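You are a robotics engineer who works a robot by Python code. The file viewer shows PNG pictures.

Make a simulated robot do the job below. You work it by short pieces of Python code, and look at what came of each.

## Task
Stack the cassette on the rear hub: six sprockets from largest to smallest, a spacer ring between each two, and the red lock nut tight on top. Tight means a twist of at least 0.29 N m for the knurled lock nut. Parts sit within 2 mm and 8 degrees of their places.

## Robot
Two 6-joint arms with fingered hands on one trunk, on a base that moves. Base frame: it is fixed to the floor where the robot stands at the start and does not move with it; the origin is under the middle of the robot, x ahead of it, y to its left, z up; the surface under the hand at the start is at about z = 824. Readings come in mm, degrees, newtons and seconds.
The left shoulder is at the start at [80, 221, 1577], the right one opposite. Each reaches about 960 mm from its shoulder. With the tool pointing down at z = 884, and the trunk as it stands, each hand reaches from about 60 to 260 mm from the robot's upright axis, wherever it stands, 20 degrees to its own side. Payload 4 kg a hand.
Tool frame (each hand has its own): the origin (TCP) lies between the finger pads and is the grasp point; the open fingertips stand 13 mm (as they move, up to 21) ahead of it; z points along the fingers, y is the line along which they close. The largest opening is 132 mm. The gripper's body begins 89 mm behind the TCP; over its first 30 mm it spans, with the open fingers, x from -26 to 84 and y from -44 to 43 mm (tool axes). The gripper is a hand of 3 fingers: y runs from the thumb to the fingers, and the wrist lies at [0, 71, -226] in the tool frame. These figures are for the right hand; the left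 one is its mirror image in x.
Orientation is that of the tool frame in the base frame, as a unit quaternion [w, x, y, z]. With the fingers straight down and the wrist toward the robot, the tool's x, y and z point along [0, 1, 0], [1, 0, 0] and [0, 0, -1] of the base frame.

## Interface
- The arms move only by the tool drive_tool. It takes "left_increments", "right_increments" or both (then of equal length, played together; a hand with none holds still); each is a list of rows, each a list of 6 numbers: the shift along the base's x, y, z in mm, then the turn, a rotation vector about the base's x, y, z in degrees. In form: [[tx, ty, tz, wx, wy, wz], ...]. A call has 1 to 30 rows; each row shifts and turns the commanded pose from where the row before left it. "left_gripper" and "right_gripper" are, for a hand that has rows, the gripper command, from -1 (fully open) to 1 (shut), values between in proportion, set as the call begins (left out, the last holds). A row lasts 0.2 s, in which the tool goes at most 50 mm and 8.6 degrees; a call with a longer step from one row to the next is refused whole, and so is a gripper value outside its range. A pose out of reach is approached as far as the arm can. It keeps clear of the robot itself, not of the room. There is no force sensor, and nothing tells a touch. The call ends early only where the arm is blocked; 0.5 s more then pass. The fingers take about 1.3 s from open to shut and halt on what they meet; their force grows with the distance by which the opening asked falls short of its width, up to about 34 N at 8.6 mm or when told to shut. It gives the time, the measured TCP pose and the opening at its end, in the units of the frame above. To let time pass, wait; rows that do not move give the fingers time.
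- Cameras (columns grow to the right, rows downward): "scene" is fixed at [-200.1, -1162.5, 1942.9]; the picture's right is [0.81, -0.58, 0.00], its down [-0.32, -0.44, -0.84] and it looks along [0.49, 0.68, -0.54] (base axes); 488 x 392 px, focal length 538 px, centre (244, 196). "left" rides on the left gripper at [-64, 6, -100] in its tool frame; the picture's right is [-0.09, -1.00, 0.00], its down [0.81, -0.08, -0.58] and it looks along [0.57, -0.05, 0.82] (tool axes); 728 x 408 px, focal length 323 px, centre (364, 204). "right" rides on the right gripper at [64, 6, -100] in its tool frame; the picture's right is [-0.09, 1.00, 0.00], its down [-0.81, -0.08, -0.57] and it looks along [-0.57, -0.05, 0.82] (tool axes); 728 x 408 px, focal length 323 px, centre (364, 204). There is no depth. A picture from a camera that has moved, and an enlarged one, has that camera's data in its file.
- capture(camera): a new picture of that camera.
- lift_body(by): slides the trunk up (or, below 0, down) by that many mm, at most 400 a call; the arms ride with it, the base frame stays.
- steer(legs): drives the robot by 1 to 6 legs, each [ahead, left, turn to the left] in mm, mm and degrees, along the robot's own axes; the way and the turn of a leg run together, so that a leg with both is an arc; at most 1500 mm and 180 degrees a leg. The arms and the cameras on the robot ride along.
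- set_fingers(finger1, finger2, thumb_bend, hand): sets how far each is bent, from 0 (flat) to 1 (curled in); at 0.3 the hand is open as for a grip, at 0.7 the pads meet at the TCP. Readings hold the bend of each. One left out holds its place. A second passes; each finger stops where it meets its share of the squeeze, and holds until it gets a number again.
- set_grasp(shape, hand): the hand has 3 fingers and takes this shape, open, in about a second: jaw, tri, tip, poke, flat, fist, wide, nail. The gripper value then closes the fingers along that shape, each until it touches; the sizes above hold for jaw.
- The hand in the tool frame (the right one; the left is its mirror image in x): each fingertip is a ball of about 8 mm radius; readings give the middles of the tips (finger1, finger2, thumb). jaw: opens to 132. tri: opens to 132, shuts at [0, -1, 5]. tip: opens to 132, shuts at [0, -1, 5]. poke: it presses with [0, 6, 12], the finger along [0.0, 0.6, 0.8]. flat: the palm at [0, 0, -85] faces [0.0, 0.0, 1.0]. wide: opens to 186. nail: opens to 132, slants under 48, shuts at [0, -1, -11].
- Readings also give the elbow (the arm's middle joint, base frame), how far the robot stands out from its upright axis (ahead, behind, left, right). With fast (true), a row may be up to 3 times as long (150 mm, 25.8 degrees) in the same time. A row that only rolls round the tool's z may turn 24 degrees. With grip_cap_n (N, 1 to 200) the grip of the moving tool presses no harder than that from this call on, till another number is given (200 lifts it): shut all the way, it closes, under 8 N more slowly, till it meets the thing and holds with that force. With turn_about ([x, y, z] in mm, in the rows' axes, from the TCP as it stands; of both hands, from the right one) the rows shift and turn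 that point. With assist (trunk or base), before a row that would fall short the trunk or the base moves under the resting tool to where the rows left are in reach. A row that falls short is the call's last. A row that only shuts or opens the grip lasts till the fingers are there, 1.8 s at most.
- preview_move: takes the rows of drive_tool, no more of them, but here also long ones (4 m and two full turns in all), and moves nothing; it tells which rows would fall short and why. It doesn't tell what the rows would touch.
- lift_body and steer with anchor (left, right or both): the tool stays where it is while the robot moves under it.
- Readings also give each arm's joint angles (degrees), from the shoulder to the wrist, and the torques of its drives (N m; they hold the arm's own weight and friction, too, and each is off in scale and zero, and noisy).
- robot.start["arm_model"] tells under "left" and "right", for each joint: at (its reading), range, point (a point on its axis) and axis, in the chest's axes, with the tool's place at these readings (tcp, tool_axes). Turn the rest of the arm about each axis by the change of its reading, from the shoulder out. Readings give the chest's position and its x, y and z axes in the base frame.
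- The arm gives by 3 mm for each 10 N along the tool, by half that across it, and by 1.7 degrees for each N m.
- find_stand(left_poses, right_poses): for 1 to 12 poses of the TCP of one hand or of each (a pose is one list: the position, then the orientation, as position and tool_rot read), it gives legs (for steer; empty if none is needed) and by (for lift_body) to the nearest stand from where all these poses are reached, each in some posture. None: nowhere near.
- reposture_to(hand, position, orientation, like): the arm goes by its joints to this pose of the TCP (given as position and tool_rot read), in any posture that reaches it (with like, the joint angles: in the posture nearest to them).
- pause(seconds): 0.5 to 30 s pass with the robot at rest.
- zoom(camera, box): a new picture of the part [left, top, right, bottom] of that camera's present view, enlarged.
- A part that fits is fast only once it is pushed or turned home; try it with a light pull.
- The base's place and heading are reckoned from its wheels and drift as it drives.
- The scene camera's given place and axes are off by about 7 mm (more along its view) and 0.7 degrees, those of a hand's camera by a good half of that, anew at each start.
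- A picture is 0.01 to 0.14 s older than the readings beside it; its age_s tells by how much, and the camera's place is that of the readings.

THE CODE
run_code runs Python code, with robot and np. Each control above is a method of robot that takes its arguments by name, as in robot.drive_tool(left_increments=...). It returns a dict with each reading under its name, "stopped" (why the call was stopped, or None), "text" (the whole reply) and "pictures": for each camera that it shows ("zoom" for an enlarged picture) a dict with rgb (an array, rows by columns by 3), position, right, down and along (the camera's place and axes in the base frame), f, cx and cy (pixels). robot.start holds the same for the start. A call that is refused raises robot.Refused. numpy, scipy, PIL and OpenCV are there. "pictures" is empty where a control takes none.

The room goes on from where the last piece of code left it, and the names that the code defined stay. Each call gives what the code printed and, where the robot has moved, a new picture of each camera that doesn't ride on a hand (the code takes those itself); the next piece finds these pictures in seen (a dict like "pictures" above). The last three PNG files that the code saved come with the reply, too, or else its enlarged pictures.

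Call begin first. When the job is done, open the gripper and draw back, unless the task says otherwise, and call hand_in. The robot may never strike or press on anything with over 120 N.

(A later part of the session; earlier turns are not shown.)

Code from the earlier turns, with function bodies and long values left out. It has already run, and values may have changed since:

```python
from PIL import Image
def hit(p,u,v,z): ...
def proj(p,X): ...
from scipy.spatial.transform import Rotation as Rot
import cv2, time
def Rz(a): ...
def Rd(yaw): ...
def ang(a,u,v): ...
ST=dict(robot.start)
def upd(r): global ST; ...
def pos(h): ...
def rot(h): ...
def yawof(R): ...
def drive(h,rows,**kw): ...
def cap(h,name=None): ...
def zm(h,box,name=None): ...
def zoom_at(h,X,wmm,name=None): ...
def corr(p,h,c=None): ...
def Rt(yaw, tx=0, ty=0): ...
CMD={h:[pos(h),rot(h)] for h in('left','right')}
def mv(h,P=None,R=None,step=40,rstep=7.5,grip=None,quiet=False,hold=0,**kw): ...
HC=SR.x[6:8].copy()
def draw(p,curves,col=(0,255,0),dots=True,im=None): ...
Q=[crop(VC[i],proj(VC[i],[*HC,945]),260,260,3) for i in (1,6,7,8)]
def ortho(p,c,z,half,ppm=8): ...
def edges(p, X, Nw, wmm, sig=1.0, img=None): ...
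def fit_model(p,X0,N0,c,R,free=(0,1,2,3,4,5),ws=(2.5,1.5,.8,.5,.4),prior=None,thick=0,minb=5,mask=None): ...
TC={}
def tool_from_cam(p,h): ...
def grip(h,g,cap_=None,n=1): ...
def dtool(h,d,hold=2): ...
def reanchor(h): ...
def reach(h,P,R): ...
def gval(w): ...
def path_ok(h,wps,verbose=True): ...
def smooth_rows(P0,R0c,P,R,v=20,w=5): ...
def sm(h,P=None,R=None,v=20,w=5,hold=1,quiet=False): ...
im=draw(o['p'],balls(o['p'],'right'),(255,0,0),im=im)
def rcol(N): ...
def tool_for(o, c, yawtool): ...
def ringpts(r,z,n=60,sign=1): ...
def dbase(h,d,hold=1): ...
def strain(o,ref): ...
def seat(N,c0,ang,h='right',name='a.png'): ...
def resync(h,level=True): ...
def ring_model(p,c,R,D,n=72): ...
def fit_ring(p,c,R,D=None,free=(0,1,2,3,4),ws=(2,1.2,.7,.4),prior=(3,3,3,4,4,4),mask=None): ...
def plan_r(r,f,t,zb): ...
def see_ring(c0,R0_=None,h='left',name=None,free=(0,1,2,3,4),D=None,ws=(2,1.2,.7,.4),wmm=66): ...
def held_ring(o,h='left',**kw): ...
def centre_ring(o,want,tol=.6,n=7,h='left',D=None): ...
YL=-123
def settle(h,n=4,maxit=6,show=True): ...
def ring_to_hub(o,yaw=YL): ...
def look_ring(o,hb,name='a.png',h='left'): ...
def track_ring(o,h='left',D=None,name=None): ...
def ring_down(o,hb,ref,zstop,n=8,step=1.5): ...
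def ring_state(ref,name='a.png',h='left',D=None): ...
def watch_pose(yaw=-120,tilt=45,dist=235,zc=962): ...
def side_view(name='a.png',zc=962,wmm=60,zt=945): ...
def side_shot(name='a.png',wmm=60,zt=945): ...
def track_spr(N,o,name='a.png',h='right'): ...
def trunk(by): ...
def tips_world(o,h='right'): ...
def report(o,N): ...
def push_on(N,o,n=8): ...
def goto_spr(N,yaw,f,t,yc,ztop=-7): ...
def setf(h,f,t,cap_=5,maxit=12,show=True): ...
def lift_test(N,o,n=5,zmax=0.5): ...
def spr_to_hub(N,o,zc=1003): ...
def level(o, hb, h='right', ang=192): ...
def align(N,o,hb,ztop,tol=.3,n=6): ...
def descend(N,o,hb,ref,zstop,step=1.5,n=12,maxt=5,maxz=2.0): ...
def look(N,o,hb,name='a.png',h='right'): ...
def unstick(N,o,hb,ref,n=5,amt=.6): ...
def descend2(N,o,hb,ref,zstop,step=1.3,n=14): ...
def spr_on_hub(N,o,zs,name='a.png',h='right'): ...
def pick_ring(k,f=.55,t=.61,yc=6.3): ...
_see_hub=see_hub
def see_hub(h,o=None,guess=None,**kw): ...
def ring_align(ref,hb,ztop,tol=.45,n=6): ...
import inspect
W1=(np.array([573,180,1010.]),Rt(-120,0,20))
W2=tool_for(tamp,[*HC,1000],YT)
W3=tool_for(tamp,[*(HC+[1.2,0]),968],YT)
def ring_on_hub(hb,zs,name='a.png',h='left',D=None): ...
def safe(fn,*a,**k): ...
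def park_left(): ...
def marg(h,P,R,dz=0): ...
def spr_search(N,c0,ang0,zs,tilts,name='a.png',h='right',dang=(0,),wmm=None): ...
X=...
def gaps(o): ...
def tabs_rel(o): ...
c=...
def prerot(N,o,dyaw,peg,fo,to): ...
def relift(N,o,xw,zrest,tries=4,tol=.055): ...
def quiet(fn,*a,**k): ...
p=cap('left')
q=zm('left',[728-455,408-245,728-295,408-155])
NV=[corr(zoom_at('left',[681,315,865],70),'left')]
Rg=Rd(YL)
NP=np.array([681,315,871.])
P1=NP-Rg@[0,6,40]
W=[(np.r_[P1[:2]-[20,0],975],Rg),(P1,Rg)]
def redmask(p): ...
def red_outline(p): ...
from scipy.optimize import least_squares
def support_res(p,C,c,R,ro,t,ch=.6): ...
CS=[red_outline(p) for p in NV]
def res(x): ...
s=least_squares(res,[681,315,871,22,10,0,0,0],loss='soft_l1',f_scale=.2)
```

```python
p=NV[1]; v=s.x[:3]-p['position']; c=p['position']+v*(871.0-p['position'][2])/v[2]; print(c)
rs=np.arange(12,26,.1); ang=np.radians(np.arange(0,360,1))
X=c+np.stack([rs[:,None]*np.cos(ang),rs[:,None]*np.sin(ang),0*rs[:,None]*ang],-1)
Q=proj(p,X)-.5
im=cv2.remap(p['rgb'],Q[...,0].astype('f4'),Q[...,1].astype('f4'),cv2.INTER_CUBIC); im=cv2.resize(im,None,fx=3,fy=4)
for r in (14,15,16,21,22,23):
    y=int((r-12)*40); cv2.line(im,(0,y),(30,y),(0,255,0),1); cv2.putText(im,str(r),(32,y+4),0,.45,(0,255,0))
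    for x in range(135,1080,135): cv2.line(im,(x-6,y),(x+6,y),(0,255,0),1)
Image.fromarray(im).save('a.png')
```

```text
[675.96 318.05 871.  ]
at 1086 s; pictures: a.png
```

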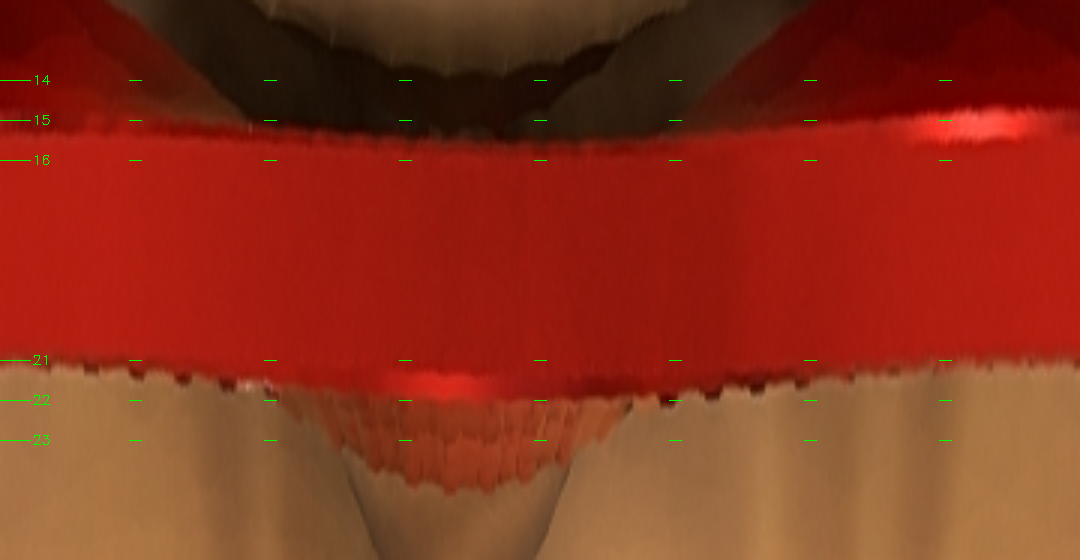

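```python
Xo,No=ringpts(21.55,-.4,72,1); Xi,Ni=ringpts(15.45,0,72,-1); NX,NN=np.vstack([Xo,Xi]),np.vstack([No,Ni])
def see_nut(c0,R0_=None,h='left',name=None,free=(0,1,2,3,4),wmm=62,show=True,inner=True):
    R0_=np.eye(3) if R0_ is None else R0_
    p=corr(zoom_at(h,c0,wmm),h); best=None
    X_,N_=(NX,NN) if inner else (Xo,No)
    for d in ([0,0],[2.5,0],[-2.5,0],[0,2.5],[0,-2.5]):
        c,R,inf=fit_model(p,X_,N_,np.array(c0)+[*d,0],R0_,free=(0,1),ws=(2.5,1.5,1))
        c,R,inf=fit_model(p,X_,N_,c,R,free=free,ws=(1.2,.8,.5,.4),prior=(3,3,3,4,4,4))
        if best is None or inf['inl']*inf['n']>best[2]['inl']*best[2]['n']: best=(c,R,inf)
        if inf['inl']>.75: break
    c,R,inf=best; Pt,Rt_=tool_from_cam(p,h); ct=Rt_.T@(c-Pt); Rtt=Rt_.T@R
    if show: print('nut c',c.round(2),'tilt',np.degrees(R[:2,2]).round(1),inf,'| in tool',ct.round(2),'n',Rtt[:,2].round(3),'open',ST[h+'_opening'])
    if name: Image.fromarray(draw(p,[c+NX@R.T])).save(name)
    return dict(p=p,c=c,R=R,ct=ct,Rt=Rtt,inf=inf,tabs=False,rout=22.5)
def held_nut(o,h='left',**kw):
    p=cap(h); Pt,Rt_=tool_from_cam(corr(p,h),h); return see_nut(Pt+Rt_@o['ct'],Rt_@o['Rt'],h=h,**kw)
def centre_nut(o,want,tol=.6,n=6,h='left',**kw):
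    for k in range(n):
        e=o['ct']-np.array(want)
        if np.abs(e).max()<tol: break
        if e[2]>8: dtool(h,e/2,hold=0); dtool(h,e/2)
        else: dtool(h,e*.8)
        o=see_nut(o['c'],h=h,free=(0,1,2),**kw)
    return o
o=see_nut(c,name='b.png'); o=see_nut(c,free=(0,1,2))
upd(robot.set_grasp(shape='jaw',hand='left')); grip('left',gval(60),200,n=3); print(ST['left_fingertips'],ST['left_opening'])
reanchor('left'); o=see_nut(o['c'],free=(0,1,2))
o=centre_nut(o,[0,.8,20],tol=1.5,n=2); o=centre_nut(o,[0,.8,0],name='a.png')
```

```text
nut c [675.65 318.03 871.14] tilt [ 0.7 -0.6] {'n': 144, 'inl': 0.71, 'med': 0.109} | in tool [-7.66  3.09 40.93] n [ 0.02 -0.   -1.  ] open 67.9
nut c [675.76 318.   870.64] tilt [0. 0.] {'n': 144, 'inl': 0.69, 'med': 0.121} | in tool [-7.55  3.05 41.43] n [ 0.   -0.01 -1.  ] open 67.9
[[-12.4, 36.5, 5.1], [12.1, 38.2, 4.2], [-0.6, -39.0, 4.1]] 59.6
nut c [675.8  318.02 870.74] tilt [0. 0.] {'n': 144, 'inl': 0.6, 'med': 0.144} | in tool [-7.57  3.15 41.24] n [ 0.   -0.01 -1.  ] open 59.6
nut c [675.39 319.19 872.57] tilt [0. 0.] {'n': 144, 'inl': 0.76, 'med': 0.108} | in tool [ 0.24  1.46 19.68] n [ 0.   -0.01 -1.  ] open 59.7
nut c [675.94 318.26 871.62] tilt [0. 0.] {'n': 144, 'inl': 0.79, 'med': 0.115} | in tool [0.79 3.01 0.47] n [ 0. -0. -1.] open 59.7
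nut c [676.49 319.07 871.34] tilt [0. 0.] {'n': 144, 'inl': 0.78, 'med': 0.108} | in tool [-0.23  1.18 -0.77] n [ 0.   -0.01 -1.  ] open 59.7
nut c [676.19 319.53 872.99] tilt [0. 0.] {'n': 144, 'inl': 0.77, 'med': 0.126} | in tool [ 0.39  0.9  -0.64] n [ 0. -0. -1.] open 59.7
nut c [677.57 319.65 870.61] tilt [0. 0.] {'n': 143, 'inl': 0.8, 'med': 0.106} | in tool [ 0.17 -0.38 -0.35] n [ 0.   -0.01 -1.  ] open 59.7
nut c [676.57 319.03 870.93] tilt [0. 0.] {'n': 143, 'inl': 0.78, 'med': 0.106} | in tool [0.63 0.47 0.83] n [ 0.   -0.01 -1.  ] open 59.7
nut c [676.85 318.98 870.73] tilt [0. 0.] {'n': 144, 'inl': 0.79, 'med': 0.109} | in tool [-0.41  1.13  0.02] n [ 0. -0. -1.] open 59.7
at 1096 s; pictures: scene, b.png, a.png
```

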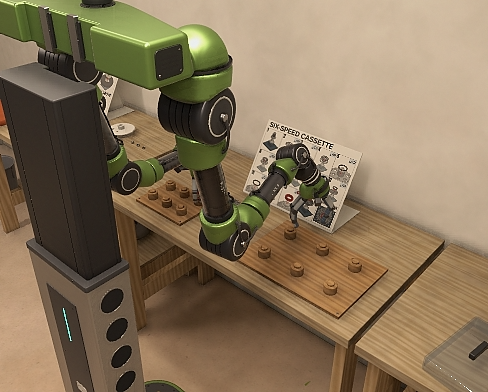

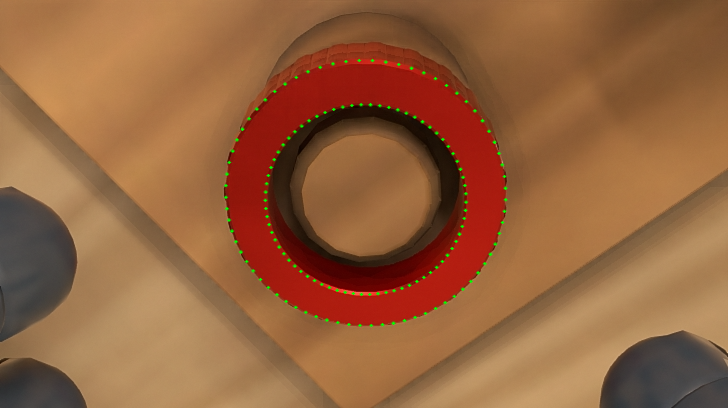

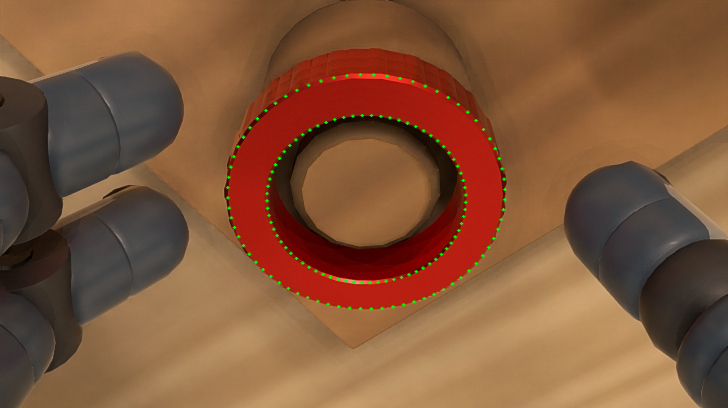

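```python
grip('left',1,8,n=1); drive('left',[[0.]*6]*5); print(ST['left_fingertips'],ST['left_opening'],ST['t'])
o=held_nut(o,name='b.png')
drive('left',[[0.]*6]*5); print(ST['left_fingertips'],ST['left_opening'],ST['t'])
if np.abs(o['Rt'][:2,2]).max()<.08:
    for i in range(3):
        dtool('left',[0,0,-2],hold=1); o=held_nut(o,name='a.png'); print(ST['left_fingertips'])
        if o['inf']['inl']<.5 or np.abs(o['Rt'][:2,2]).max()>.12: break
```

```text
[[-12.0, 25.7, 5.2], [11.8, 26.3, 5.2], [0.7, -26.0, 3.7]] 37.0 1098.7
nut c [676.85 319.09 871.09] tilt [-0.4 -0.4] {'n': 140, 'inl': 0.71, 'med': 0.094} | in tool [-0.48  1.03 -0.43] n [ 0.    0.01 -1.  ] open 37.0
[[-12.0, 25.7, 5.2], [11.8, 26.3, 5.2], [0.7, -26.0, 3.7]] 37.0 1099.8
nut c [675.28 319.38 874.16] tilt [-0.5 -0.3] {'n': 140, 'inl': 0.73, 'med': 0.096} | in tool [-0.37  1.01 -0.25] n [-0.    0.01 -1.  ] open 37.0
[[-12.0, 25.7, 5.2], [11.8, 26.3, 5.2], [0.7, -26.0, 3.7]]
nut c [676.85 319.1  874.39] tilt [-0.5 -0.1] {'n': 141, 'inl': 0.74, 'med': 0.091} | in tool [-0.38  1.   -0.28] n [-0.  0. -1.] open 37.0
[[-12.0, 25.7, 5.2], [11.8, 26.3, 5.2], [0.7, -26.0, 3.7]]
nut c [676.04 320.02 878.57] tilt [-0.4 -0.4] {'n': 139, 'inl': 0.75, 'med': 0.095} | in tool [-0.45  1.   -0.39] n [ 0.    0.01 -1.  ] open 37.0
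[[-12.0, 25.7, 5.2], [11.8, 26.3, 5.2], [0.7, -26.0, 3.7]]
at 1101 s; pictures: scene, b.png, a.png
```

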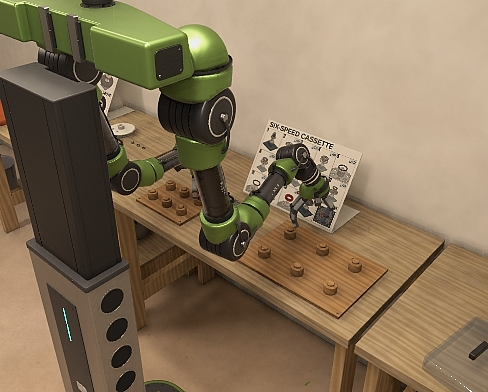

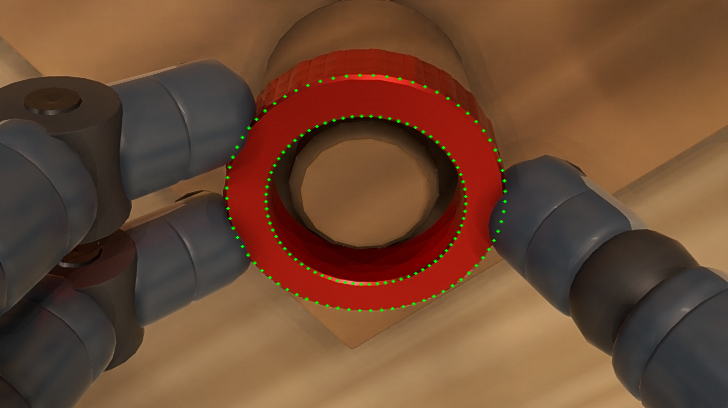

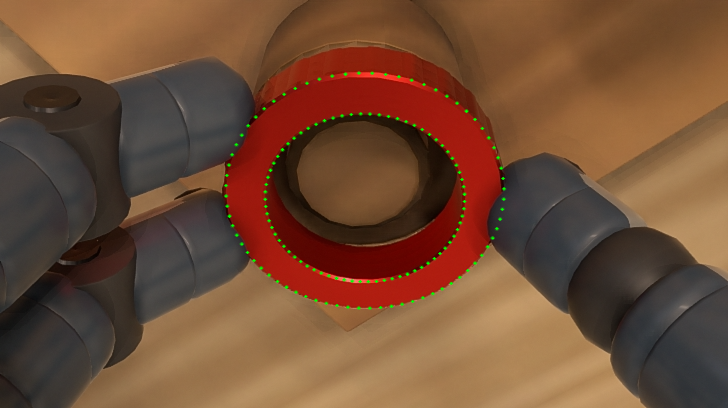

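```python
for dz in (0,30,60,-30):
    print(dz,[(y,float(min(marg('left',np.r_[HC,z]-Rd(y)@[0,1,0],Rd(y),dz) for z in (967,985)))) for y in range(-190,-49,10)])
print(ST["left joints allow a turn about the tool's z of"])
ref=o; reanchor('left'); c=CMD['left'][0]+CMD['left'][1]@o['ct']; Y0=-100
W0=(CMD['left'][0]+[0,0,20],CMD['left'][1]); W1=tool_for(o,[c[0],c[1]-10,1005],YL); W2=tool_for(o,[*(HC+[1,0]),1005],Y0); W3=tool_for(o,[*(HC+[1,0]),988],Y0)
print(path_ok('left',[W0,W1,W2,W3]))
```

```text
Traceback (most recent call last):
  File "code201", line 2, in <module>
    print(dz,[(y,float(min(marg('left',np.r_[HC,z]-Rd(y)@[0,1,0],Rd(y),dz) for z in (967,985)))) for y in range(-190,-49,10)])
                       ~~~^^^^^^^^^^^^^^^^^^^^^^^^^^^^^^^^^^^^^^^^^^^^^^^^^^^^^^^^^^^^^^^^^^^^
  File "code201", line 2, in <genexpr>
    print(dz,[(y,float(min(marg('left',np.r_[HC,z]-Rd(y)@[0,1,0],Rd(y),dz) for z in (967,985)))) for y in range(-190,-49,10)])
                           ~~~~^^^^^^^^^^^^^^^^^^^^^^^^^^^^^^^^^^^^^^^^^^^
  File "code148", line 4, in marg
    o_=[(m,q) for q,m in aik(h,P,R,np.array(ST['chest position'])+[0,0,dz],12) if q[5]<0]
                         ~~~^^^^^^^^^^^^^^^^^^^^^^^^^^^^^^^^^^^^^^^^^^^^^^^^^^
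  File "code4", line 12, in aik
    d1=ang(ax[0],pt[5]-pt[1],W-pt[1]); R1=rv(ax[0],d1)
TypeError: 'numpy.ndarray' object is not callable
at 1101 s; pictures: none, as the robot has not moved
```

```python
def ang(a,u,v):
    a=a/np.linalg.norm(a); u=u-a*(a@u); v=v-a*(a@v); return np.degrees(np.arctan2(a@np.cross(u,v),u@v))
for dz in (0,30,60,-30):
    print(dz,[(y,float(min(marg('left',np.r_[HC,z]-Rd(y)@[0,1,0],Rd(y),dz) for z in (967,985)))) for y in range(-190,-49,10)])
print(ST["left joints allow a turn about the tool's z of"])
ref=o; reanchor('left'); c=CMD['left'][0]+CMD['left'][1]@o['ct']; Y0=-100
W0=(CMD['left'][0]+[0,0,20],CMD['left'][1]); W1=tool_for(o,[c[0],c[1]-10,1005],YL); W2=tool_for(o,[*(HC+[1,0]),1005],Y0); W3=tool_for(o,[*(HC+[1,0]),988],Y0)
print(path_ok('left',[W0,W1,W2,W3]))
```

```text
0 [(-190, 3.2), (-180, -7.0), (-170, 5.2), (-160, 16.9), (-150, 27.8), (-140, 36.0), (-130, 30.7), (-120, 25.1), (-110, 19.2), (-100, 13.3), (-90, 7.4), (-80, 1.7), (-70, -3.8), (-60, -8.9), (-50, -13.6)]
30 [(-190, 3.9), (-180, -6.9), (-170, 6.0), (-160, 18.4), (-150, 29.9), (-140, 40.3), (-130, 34.8), (-120, 29.0), (-110, 23.0), (-100, 17.0), (-90, 11.1), (-80, 5.4), (-70, -0.0), (-60, -5.0), (-50, -9.5)]
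60 [(-190, 4.7), (-180, -6.8), (-170, 7.0), (-160, 20.1), (-150, 32.1), (-140, 42.9), (-130, 38.9), (-120, 32.9), (-110, 26.8), (-100, 20.7), (-90, 14.8), (-80, 9.2), (-70, 3.9), (-60, -0.9), (-50, -5.2)]
-30 [(-190, 2.5), (-180, -7.0), (-170, 4.4), (-160, 15.4), (-150, 25.8), (-140, 31.6), (-130, 26.6), (-120, 21.2), (-110, 15.5), (-100, 9.6), (-90, 3.8), (-80, -1.9), (-70, -7.4), (-60, -12.6), (-50, -17.5)]
[30.0, -320.0]
worst margin 11.0 [ -22.   10.    0.   98.  -41. -104. -102.]
10.958416812323534
at 1101 s; pictures: none, as the robot has not moved
```

```python
Y0=-92
W2=tool_for(o,[*(HC+[1,0]),1005],Y0); W3=tool_for(o,[*(HC+[1,0]),988],Y0)
assert path_ok('left',[W0,W1,W2,W3])>3
safe(sm,'left',*W0,v=10,quiet=True); safe(sm,'left',*W1,v=25,quiet=True); o=held_nut(o); assert np.abs(o['ct']-ref['ct']).max()<1
safe(sm,'left',*W2,v=25); safe(sm,'left',*W3,v=10); o=held_nut(o,name='b.png')
o['rout']=30
hb=see_hub('left',o,name='a.png',rbore=15.0,wmm=56)
```

```text
worst margin 6.3 [ -22.   12.    0.   96.  -42. -109.  -96.]
nut c [ 676.1   309.92 1003.16] tilt [-0.1 -0.2] {'n': 140, 'inl': 0.76, 'med': 0.105} | in tool [-0.47  1.07 -0.46] n [-0.    0.01 -1.  ] open 37.0
left t 1109.9 cmd [ 662.21  122.21 1004.61] yaw -92.0 err [ 1.19 -1.81 -0.81] [0.4  0.13 0.51] open 36.4 q [ -22.   12.    0.   97.  -42. -110.  -96.]
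left t 1111.5 cmd [662.21 122.21 987.61] yaw -92.0 err [ 0.69 -2.01 -0.61] [0.4  0.13 0.51] open 36.3 q [ -22.   11.    0.   95.  -42. -108.  -94.]
nut c [662.05 120.74 986.6 ] tilt [-0.5  0.5] {'n': 141, 'inl': 0.7, 'med': 0.124} | in tool [0.09 0.23 0.77] n [-0.01 -0.01 -1.  ] open 36.3
hub fixed-z [662.89 121.85   0.  ] free-z [662.26 121.8    1.03] {'n': 69, 'inl': 0.97, 'med': 0.04} | part->hub [0.21 1.06] (fixed-z [0.84 1.11]) part top z 985.6 ang 31.2 tilt [-0.5  0.5]
at 1112 s; pictures: scene, b.png, a.png
```

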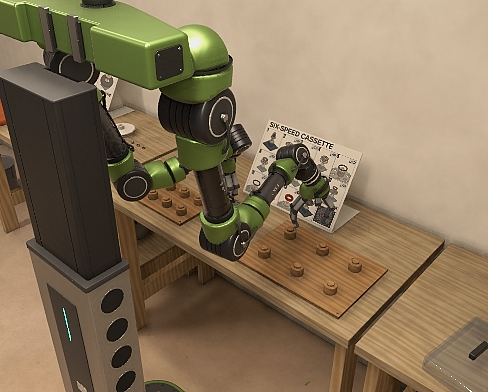

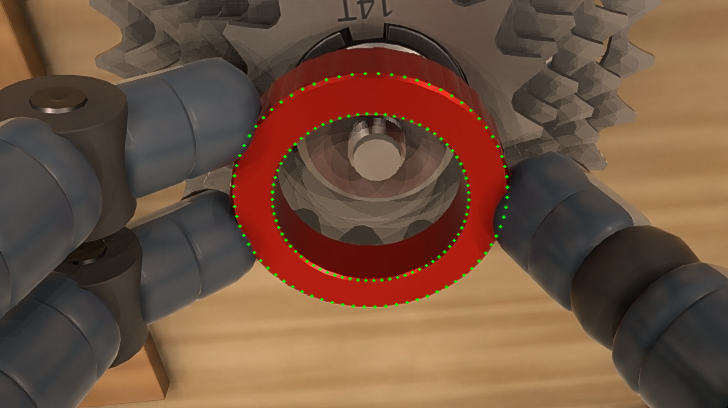

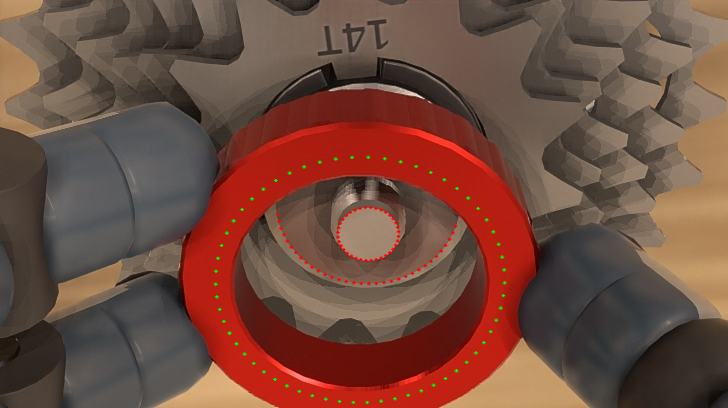

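```python
def nut_look(o,name='a.png'):
    o=held_nut(o,show=False); o['rout']=30
    hb=quiet(see_hub,'left',o,name=name,rbore=15.0,wmm=56)
    print('nut in tool',o['ct'].round(2),o['Rt'][:2,2].round(3),'inl',o['inf']['inl'],'| e',hb['e'].round(2),'top %.1f'%hb['dz'],'tilt',np.degrees(hb['pR'][:2,2]).round(1),'hub inl',hb['inf']['inl'],'open',ST['left_opening'])
    return o,hb
for zt,tol,n in ((979,.8,3),(975,.35,6)):
    for k in range(n):
        e=hb['e']; dz=zt-hb['dz']
        if np.linalg.norm(e)<tol and abs(dz)<.9: break
        dbase('left',[e[0]*.75,e[1]*.75,np.clip(dz*.85,-7,7) if abs(dz)>.6 else 0],hold=2); o,hb=nut_look(o)
def watch_pose_r(look_dir,tilt=-45,dist=235,zc=962):
    R=Rt(look_dir+90,0,tilt); d=np.array([np.cos(np.radians(look_dir)),np.sin(np.radians(look_dir)),0])
    return np.r_[HC,zc]-d*dist-R@TC['right'][0],R
for ld in (40,55,70,85,100,115):
    Pw,Rw=watch_pose_r(ld); print(ld,Pw.round(),(Rw@[-.57,-.05,.82]).round(2),reach('right',Pw,Rw))
```

```text
nut in tool [-0.11  0.46  0.62] [-0.02 -0.  ] inl 0.73 | e [ 0.63 -0.15] top 979.3 tilt [-0.9 -0. ] hub inl 1.0 open 35.8
nut in tool [0.03 0.47 0.88] [-0.02 -0.  ] inl 0.73 | e [0.1  0.75] top 976.3 tilt [-1.2  0.1] hub inl 0.95 open 35.8
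nut in tool [-0.07  0.47  0.7 ] [-0.02 -0.  ] inl 0.74 | e [-0.4   0.15] top 974.2 tilt [-1.2  0.1] hub inl 1.0 open 35.8
nut in tool [-0.12  0.46  0.63] [-0.02 -0.  ] inl 0.73 | e [-0.45 -0.46] top 974.7 tilt [-1.   0.1] hub inl 0.89 open 35.8
nut in tool [-0.05  0.45  0.74] [-0.02 -0.  ] inl 0.74 | e [-1.31  0.3 ] top 973.5 tilt [-1.1  0.2] hub inl 0.92 open 35.8
nut in tool [-0.06  0.47  0.73] [-0.02 -0.  ] inl 0.74 | e [0.32 0.02] top 975.8 tilt [-1.1  0.1] hub inl 0.97 open 35.8
40 [572.  41. 935.] [ 0.79  0.59 -0.18] [(array([-60., -10.,   0.,  98., -57., -82., -36.]), 33)]
55 [596.  20. 935.] [ 0.6   0.78 -0.18] [(array([-48., -16.,   0., 103., -53., -59., -52.]), 50)]
70 [624.   7. 935.] [ 0.38  0.91 -0.18] [(array([-32., -16.,   0., 104., -34., -37., -82.]), 50)]
85 [655.   1. 935.] [ 0.14  0.97 -0.18] [(array([ -18.,  -11.,    0.,   99.,    8.,  -31., -132.]), 40)]
100 [686.   4. 935.] [-0.12  0.98 -0.18] [(array([ -11.,   -2.,    0.,   90.,   37.,  -40., -168.]), 4)]
115 [716.  14. 935.] [-0.37  0.91 -0.18] [(array([ -7.,   9.,   0.,  77.,  50., -52., 172.]), 0)]
at 1116 s; pictures: scene, a.png
```

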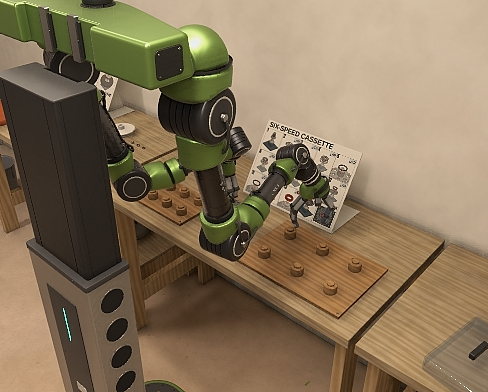

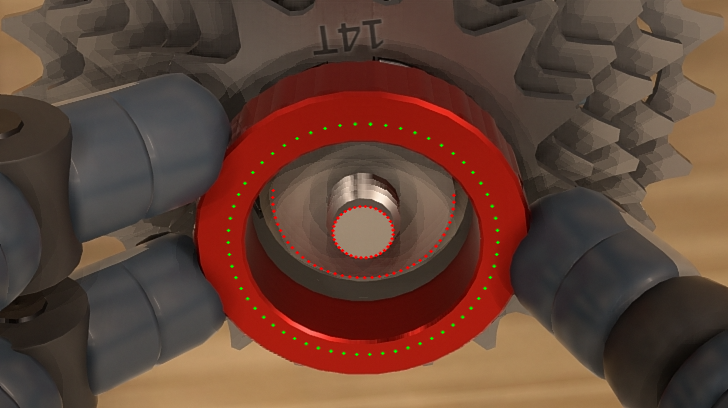

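```python
def side_r(name='b.png',wmm=40,zt=958,z1=984,z0=940,half=42,ppm=16,save=True):
    p=corr(zoom_at('right',np.r_[HC,zt],wmm),'right')
    d=np.r_[HC,0]-p['position']; d[2]=0; d/=np.linalg.norm(d); s_=np.array([d[1],-d[0],0])
    us=np.arange(-half,half,1/ppm); zs=np.arange(z1,z0,-1/ppm); U_,Z_=np.meshgrid(us,zs)
    Q_=proj(p,np.r_[HC,0]+U_[...,None]*s_+Z_[...,None]*np.array([0,0,1.]))-.5
    raw=cv2.remap(p['rgb'],Q_[...,0].astype('f4'),Q_[...,1].astype('f4'),cv2.INTER_CUBIC); im=raw.copy()
    for z in range(z0+5-z0%5,z1,5):
        y=int((z1-z)*ppm); cv2.line(im,(0,y),(40,y),(0,255,0),1); cv2.putText(im,str(z),(42,y+4),0,.45,(0,120,0))
        for x in (int((half-26)*ppm),int((half+26)*ppm)): cv2.line(im,(x-5,y),(x+5,y),(0,255,0),1)
    if name: Image.fromarray(im).save(name)
    return raw,im
setf('right',.36,.42,cap_=200,show=False) if False else None
reanchor('right'); Pw,Rw=watch_pose_r(82,dist=275,zc=960)
W=[(np.array([700,-100,1000.]),Rt(165,0,-25)),(Pw+[0,0,25],Rw),(Pw,Rw)]
assert path_ok('right',W)>5
for P_,R_ in W: safe(mv,'right',P_,R_,step=30,hold=1,quiet=True)
side_r('b.png'); o,hb=nut_look(o)
```

```text
worst margin 35.5 [  -9.    6.    0.  102.  -27.  -79. -132.]
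nut in tool [0.   0.59 0.74] [-0.01 -0.  ] inl 0.75 | e [0.04 0.14] top 975.7 tilt [-0.2  0.1] hub inl 0.97 open 35.8
at 1120 s; pictures: scene, b.png, a.png
```

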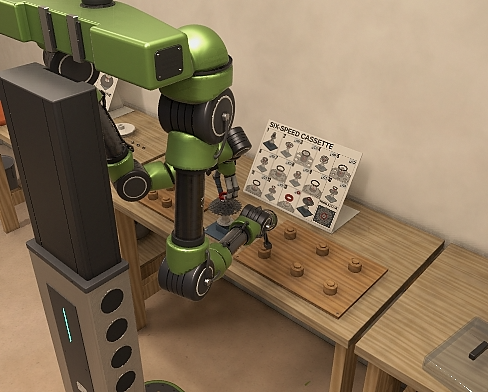

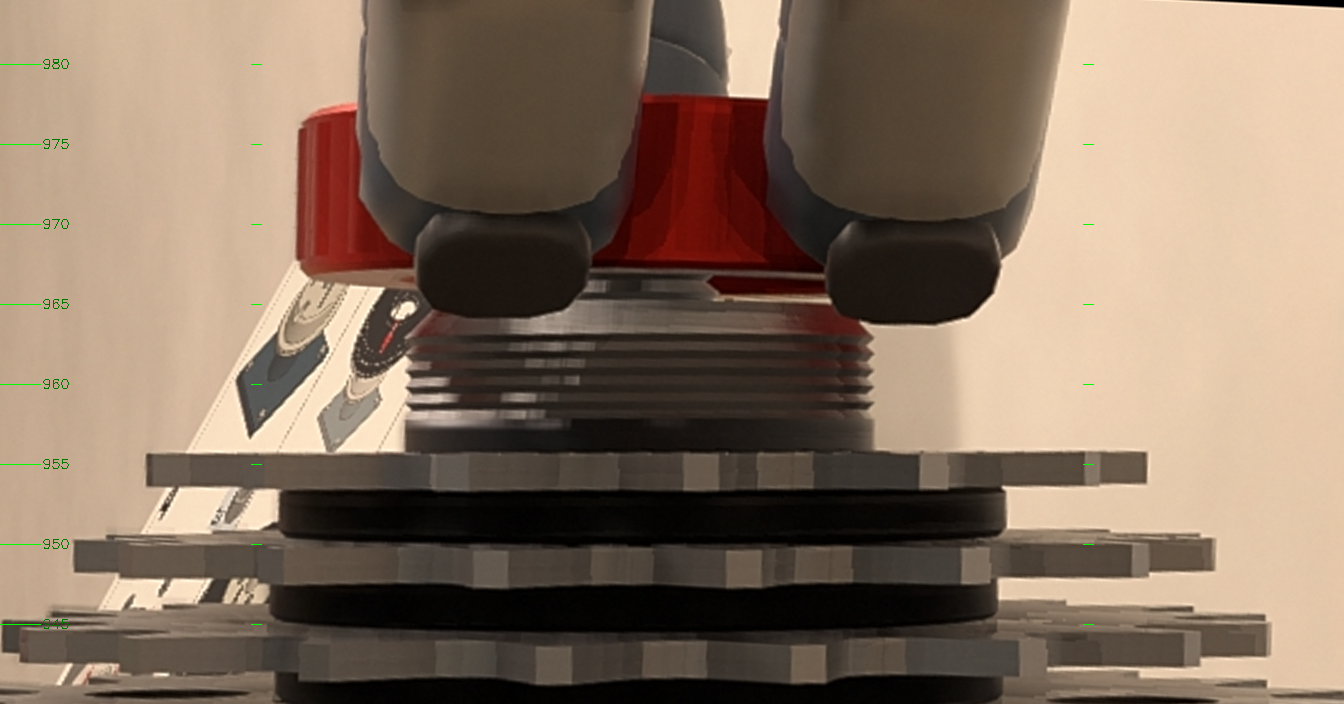

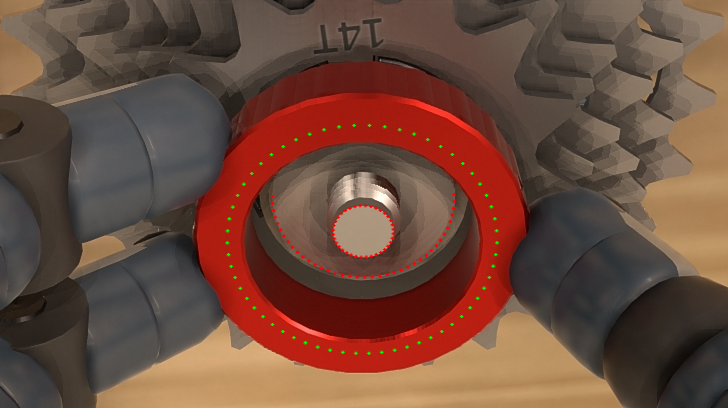

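```python
def tq(h='left'): return np.array(ST[h+'_joint torques'])
print(tq(),CMD['left'][0])
for k in range(5):
    e=hb['e']; dbase('left',[e[0]*.6,e[1]*.6,-1.2],hold=2); o,hb=nut_look(o); print('   cmd z %.1f read %.1f'%(CMD['left'][0][2],pos('left')[2]),tq(),ST['left_fingertips'])
    if o['ct'][2]<-.5 or np.abs(o['Rt'][:2,2]).max()>.06: break
side_r('b.png');
```

```text
[ 0.83 12.22 -0.57  7.49 -0.4  -0.1   0.12] [661.3  123.45 979.16]
nut in tool [-0.02  0.58  0.71] [-0. -0.] inl 0.76 | e [ 0.63 -0.99] top 974.7 tilt [-0.2 -0. ] hub inl 0.97 open 35.8
   cmd z 978.0 read 977.3 [ 0.59 12.2  -0.4   7.57 -0.36  0.04  0.13] [[-12.0, 25.7, 5.2], [11.8, 26.3, 5.2], [0.1, -26.4, 3.9]]
nut in tool [0.   0.58 0.74] [-0.01 -0.  ] inl 0.76 | e [ 0.76 -0.27] top 973.7 tilt [-0.2  0.1] hub inl 1.0 open 35.8
   cmd z 976.8 read 977.4 [ 0.16 12.75 -0.28  6.7  -0.37  0.03  0.22] [[-12.0, 25.7, 5.2], [11.8, 26.3, 5.2], [0.1, -26.4, 3.9]]
nut in tool [-0.01  0.57  0.71] [-0. -0.] inl 0.76 | e [ 0.07 -0.64] top 971.7 tilt [-0.1 -0. ] hub inl 1.0 open 35.8
   cmd z 975.6 read 973.7 [ 0.52 12.19 -0.16  6.85 -0.35 -0.01  0.21] [[-12.0, 25.7, 5.2], [11.8, 26.3, 5.2], [0.1, -26.4, 3.9]]
nut in tool [-0.02  0.59  0.7 ] [-0. -0.] inl 0.74 | e [ 0.25 -0.31] top 969.5 tilt [-0.2 -0. ] hub inl 1.0 open 35.8
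   cmd z 974.4 read 972.2 [ 0.34 12.22 -0.49  6.59 -0.36  0.02  0.21] [[-12.0, 25.7, 5.2], [11.8, 26.3, 5.2], [0.1, -26.4, 3.9]]
nut in tool [0.06 0.58 0.84] [-0.01 -0.  ] inl 0.77 | e [-0.    0.67] top 969.1 tilt [-0.3  0. ] hub inl 1.0 open 35.8
   cmd z 973.2 read 972.3 [-0.16 12.2  -0.33  7.34  0.01  0.06  0.21] [[-12.0, 25.7, 5.2], [11.8, 26.3, 5.2], [0.1, -26.4, 3.9]]
at 1123 s; pictures: scene, a.png, b.png
```

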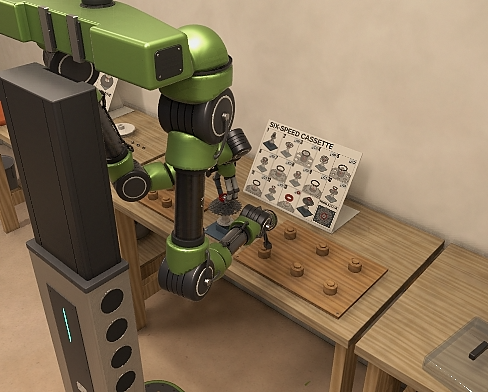

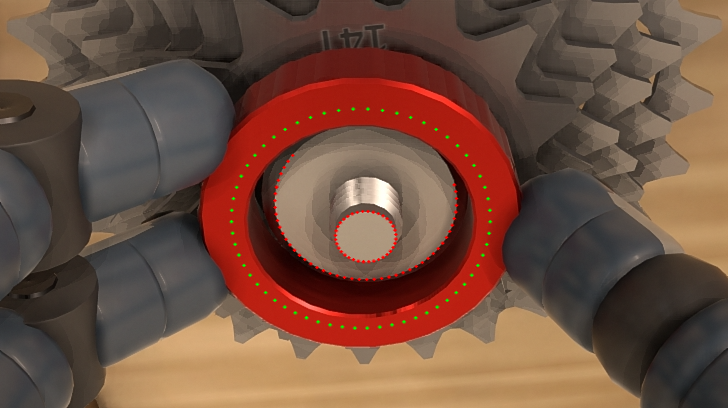

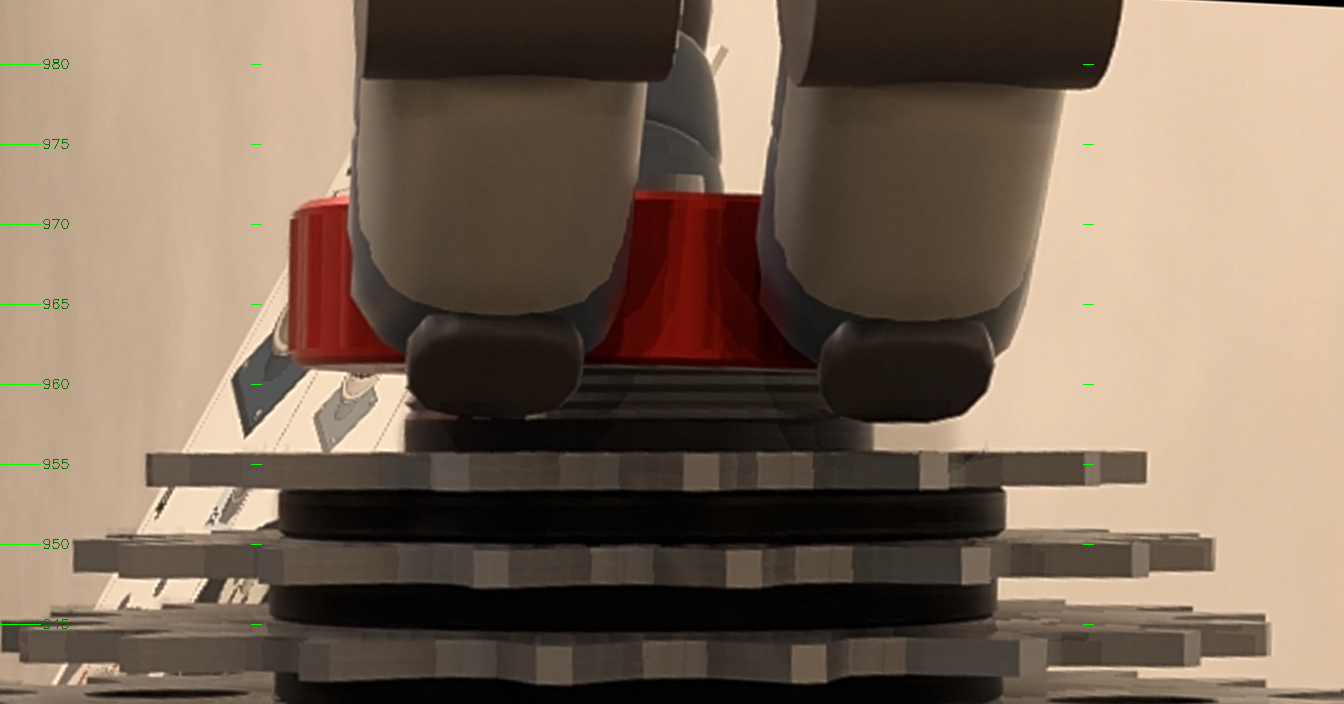

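```python
def nut_gap(name='b.png'):
    raw,im=side_r(None); ppm=16; z1=984; half=42
    f=raw.astype(float); red=(f[...,0]>2.2*f[...,1]+5)&(f[...,0]>30)
    p=cap('right'); zc=955.5; D=np.linalg.norm(p['position'][:2]-HC); U0=-2.0
    tops=[];bots=[];us=[]
    for x in range(0,raw.shape[1],4):
        u_=x/ppm-half-U0
        if abs(u_)>20: continue
        ys=np.flatnonzero(red[:,x])
        if len(ys)<9.3*ppm: continue
        k=(D-np.sqrt(max(0,21.3**2-u_**2)))/D
        tops.append(zc+(z1-ys[0]/ppm-zc)*k); bots.append(zc+(z1-(ys[-1]+1)/ppm-zc)*k); us.append(u_)
    # top of the 14T at its left teeth
    g=f[:,int((half-30)*ppm):int((half-27.5)*ppm)].mean((1,2)); y0=int((z1-958)*ppm); d=np.diff(g[y0:y0+4*ppm]); z14=z1-(y0+np.argmin(d)+1)/ppm
    if name: Image.fromarray(im).save(name)
    if not tops: print('no red'); return None
    t_,b_=np.median(tops),np.median(bots)
    print('side: nut top %.2f bottom %.2f (n %d, u %.0f..%.0f) 14T top %.2f  top-14T %.2f'%(t_,b_,len(tops),min(us),max(us),z14,t_-z14)); return t_-z14
nut_gap(None)
dbase('left',[0,.3,-1.0],hold=2); o,hb=nut_look(o); print('   cmd z %.1f read %.1f'%(CMD['left'][0][2],pos('left')[2]),tq(),ST['left_fingertips'])
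nut_gap();
```

```text
side: nut top 970.69 bottom 960.71 (n 37, u -20..7) 14T top 955.69  top-14T 15.00
nut in tool [0.13 0.46 0.9 ] [-0.01  0.  ] inl 0.73 | e [0.02 0.34] top 968.7 tilt [-0.5 -0.2] hub inl 1.0 open 35.9
   cmd z 972.2 read 972.1 [-0.22 11.83 -0.29  6.29 -0.19  0.03  0.19] [[-12.0, 25.7, 5.2], [11.8, 26.3, 5.2], [0.1, -26.4, 3.9]]
side: nut top 970.35 bottom 960.40 (n 37, u -20..7) 14T top 955.69  top-14T 14.66
at 1124 s; pictures: scene, a.png, b.png
```

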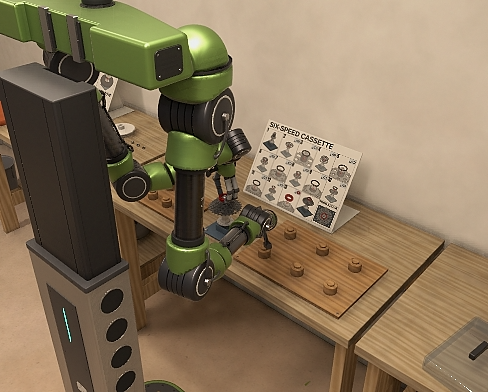

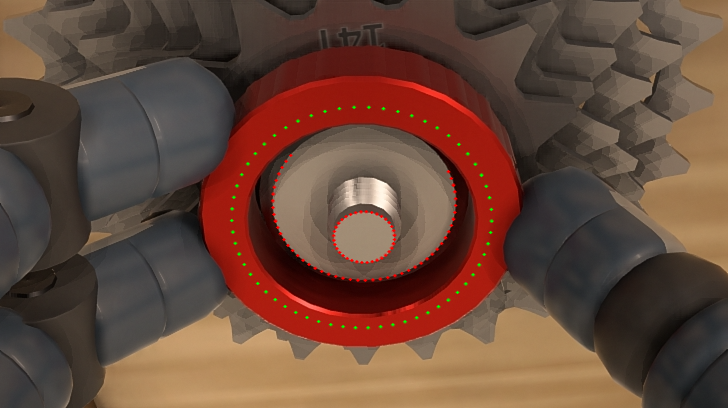

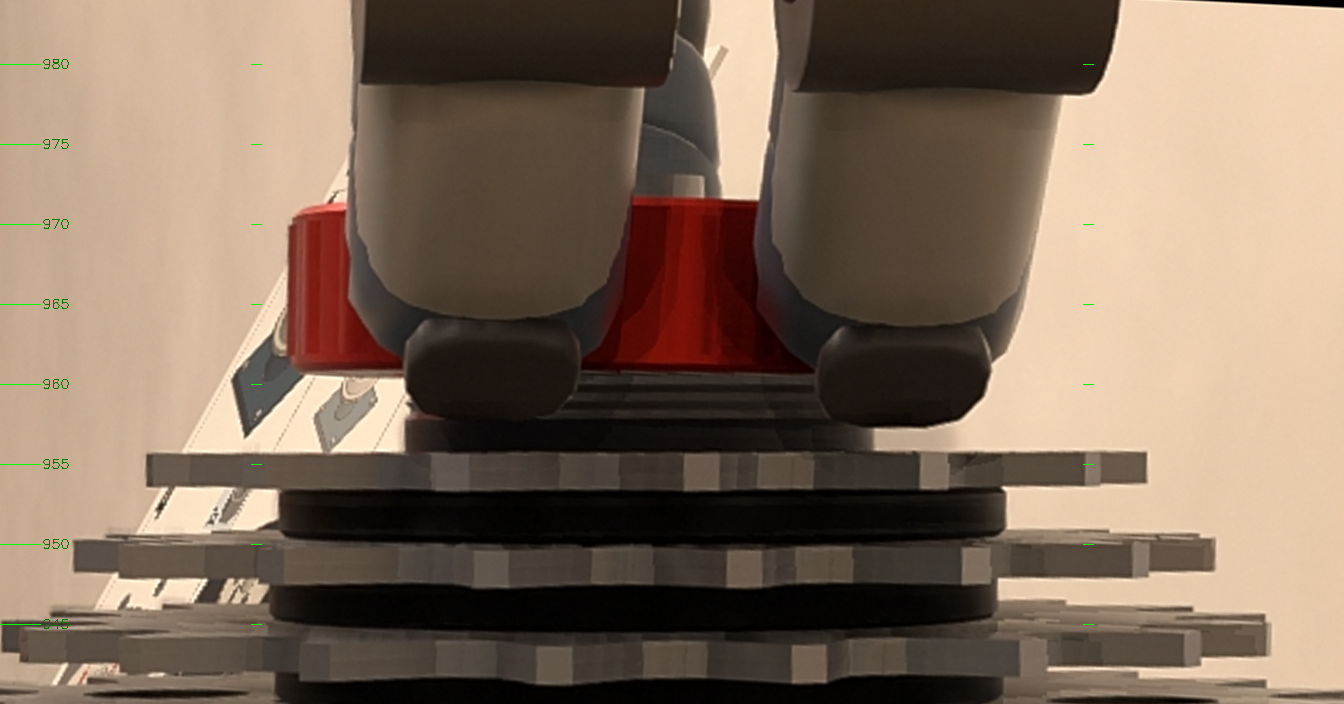

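```python
def turn(dyaw,dz=0,n=2,w=6,o_=None,log=True):
    o_=o_ or o
    for i in range(n):
        P,R=CMD['left']; c_=P+R@o_['ct']; R2=Rz(dyaw/n)@R; P2=c_+[0,0,dz/n]-R2@o_['ct']
        r=drive('left',smooth_rows(P,R,P2,R2,20,w)+[[0.]*6]); CMD['left']=[P2,R2]
        er=Rot.from_matrix(rot('left')@R2.T).as_rotvec(degrees=True)
        if log: print('   yaw %.1f err'%yawof(R2),(pos('left')-P2).round(1),er.round(2),'tq',tq()[4:],ST['left_fingertips'],ST['left_opening'],r.get('stopped') or '')
        if r.get('stopped') or 'short' in r['text']: print(r['text'][:300]); break
print(path_ok('left',[(CMD['left'][0],Rz(-74)@CMD['left'][1])]))
turn(-74,-.2,n=3,w=4)
o,hb=nut_look(o); nut_gap();
```

```text
worst margin 10.0 [ -15.    0.    0.  105.  -12.  -68. -162.]
9.989741109341736
   yaw -116.7 err [ 1.2 -0.2 -0.9] [0.18 0.04 0.65] tq [0.02 0.7  0.36] [[-12.0, 25.7, 5.2], [11.8, 26.3, 5.2], [0.1, -26.4, 3.9]] 35.8 
   yaw -141.3 err [ 1.1 -0.3 -0.7] [0.19 0.05 0.66] tq [-0.15  0.3   0.12] [[-12.0, 25.7, 5.2], [11.8, 26.3, 5.2], [0.1, -26.4, 3.9]] 35.7 
   yaw -166.0 err [ 0.3 -1.1 -1.5] [0.22 0.07 0.38] tq [-0.27  0.8   0.03] [[-12.0, 25.7, 5.2], [11.8, 26.3, 5.2], [0.3, -26.5, 4.2]] 36.3 
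nut in tool [0.1  1.1  1.58] [-0.03  0.01] inl 0.71 | e [0.01 0.09] top 966.5 tilt [-0.3  1.5] hub inl 0.99 open 36.3
side: nut top 968.34 bottom 958.39 (n 124, u -11..20) 14T top 955.56  top-14T 12.78
at 1131 s; pictures: scene, a.png, b.png
```

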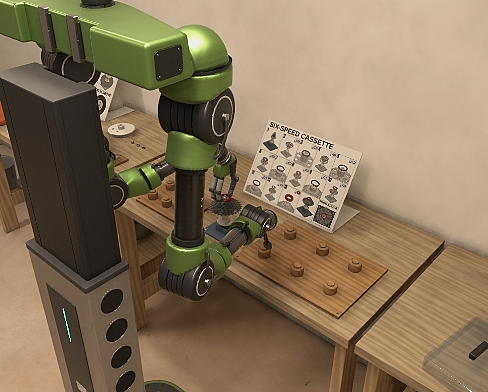

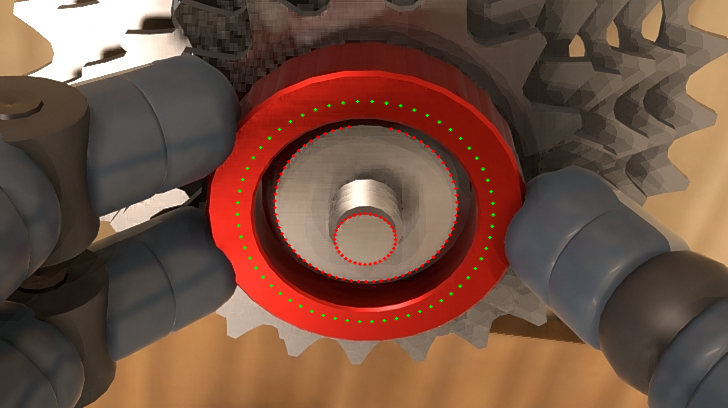

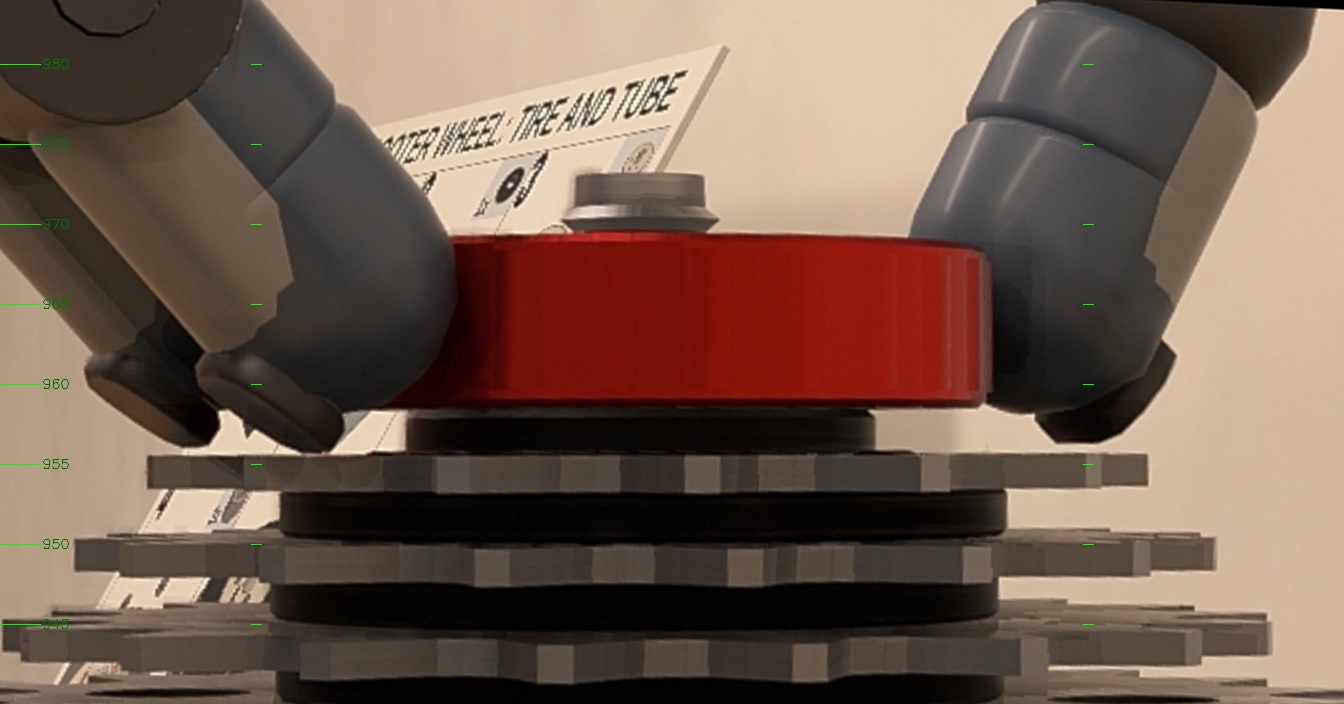

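```python
dbase('left',[0,0,.3],hold=1)
grip('left',gval(52),200,n=4); print(ST['left_fingertips'],ST['left_opening'])
nut_gap(); dbase('left',[0,0,2.5],hold=2); o=see_nut(o['c'],name='a.png')
```

```text
[[-12.2, 34.4, 4.9], [12.1, 34.0, 6.0], [-0.1, -35.7, 4.2]] 51.3
side: nut top 968.23 bottom 958.29 (n 160, u -20..20) 14T top 955.44  top-14T 12.79
nut c [661.33 121.34 968.35] tilt [-0.2  1.3] {'n': 144, 'inl': 0.72, 'med': 0.118} | in tool [0.5 0.3 4.5] n [-0.03  0.   -1.  ] open 51.3
at 1134 s; pictures: scene, b.png, a.png
```

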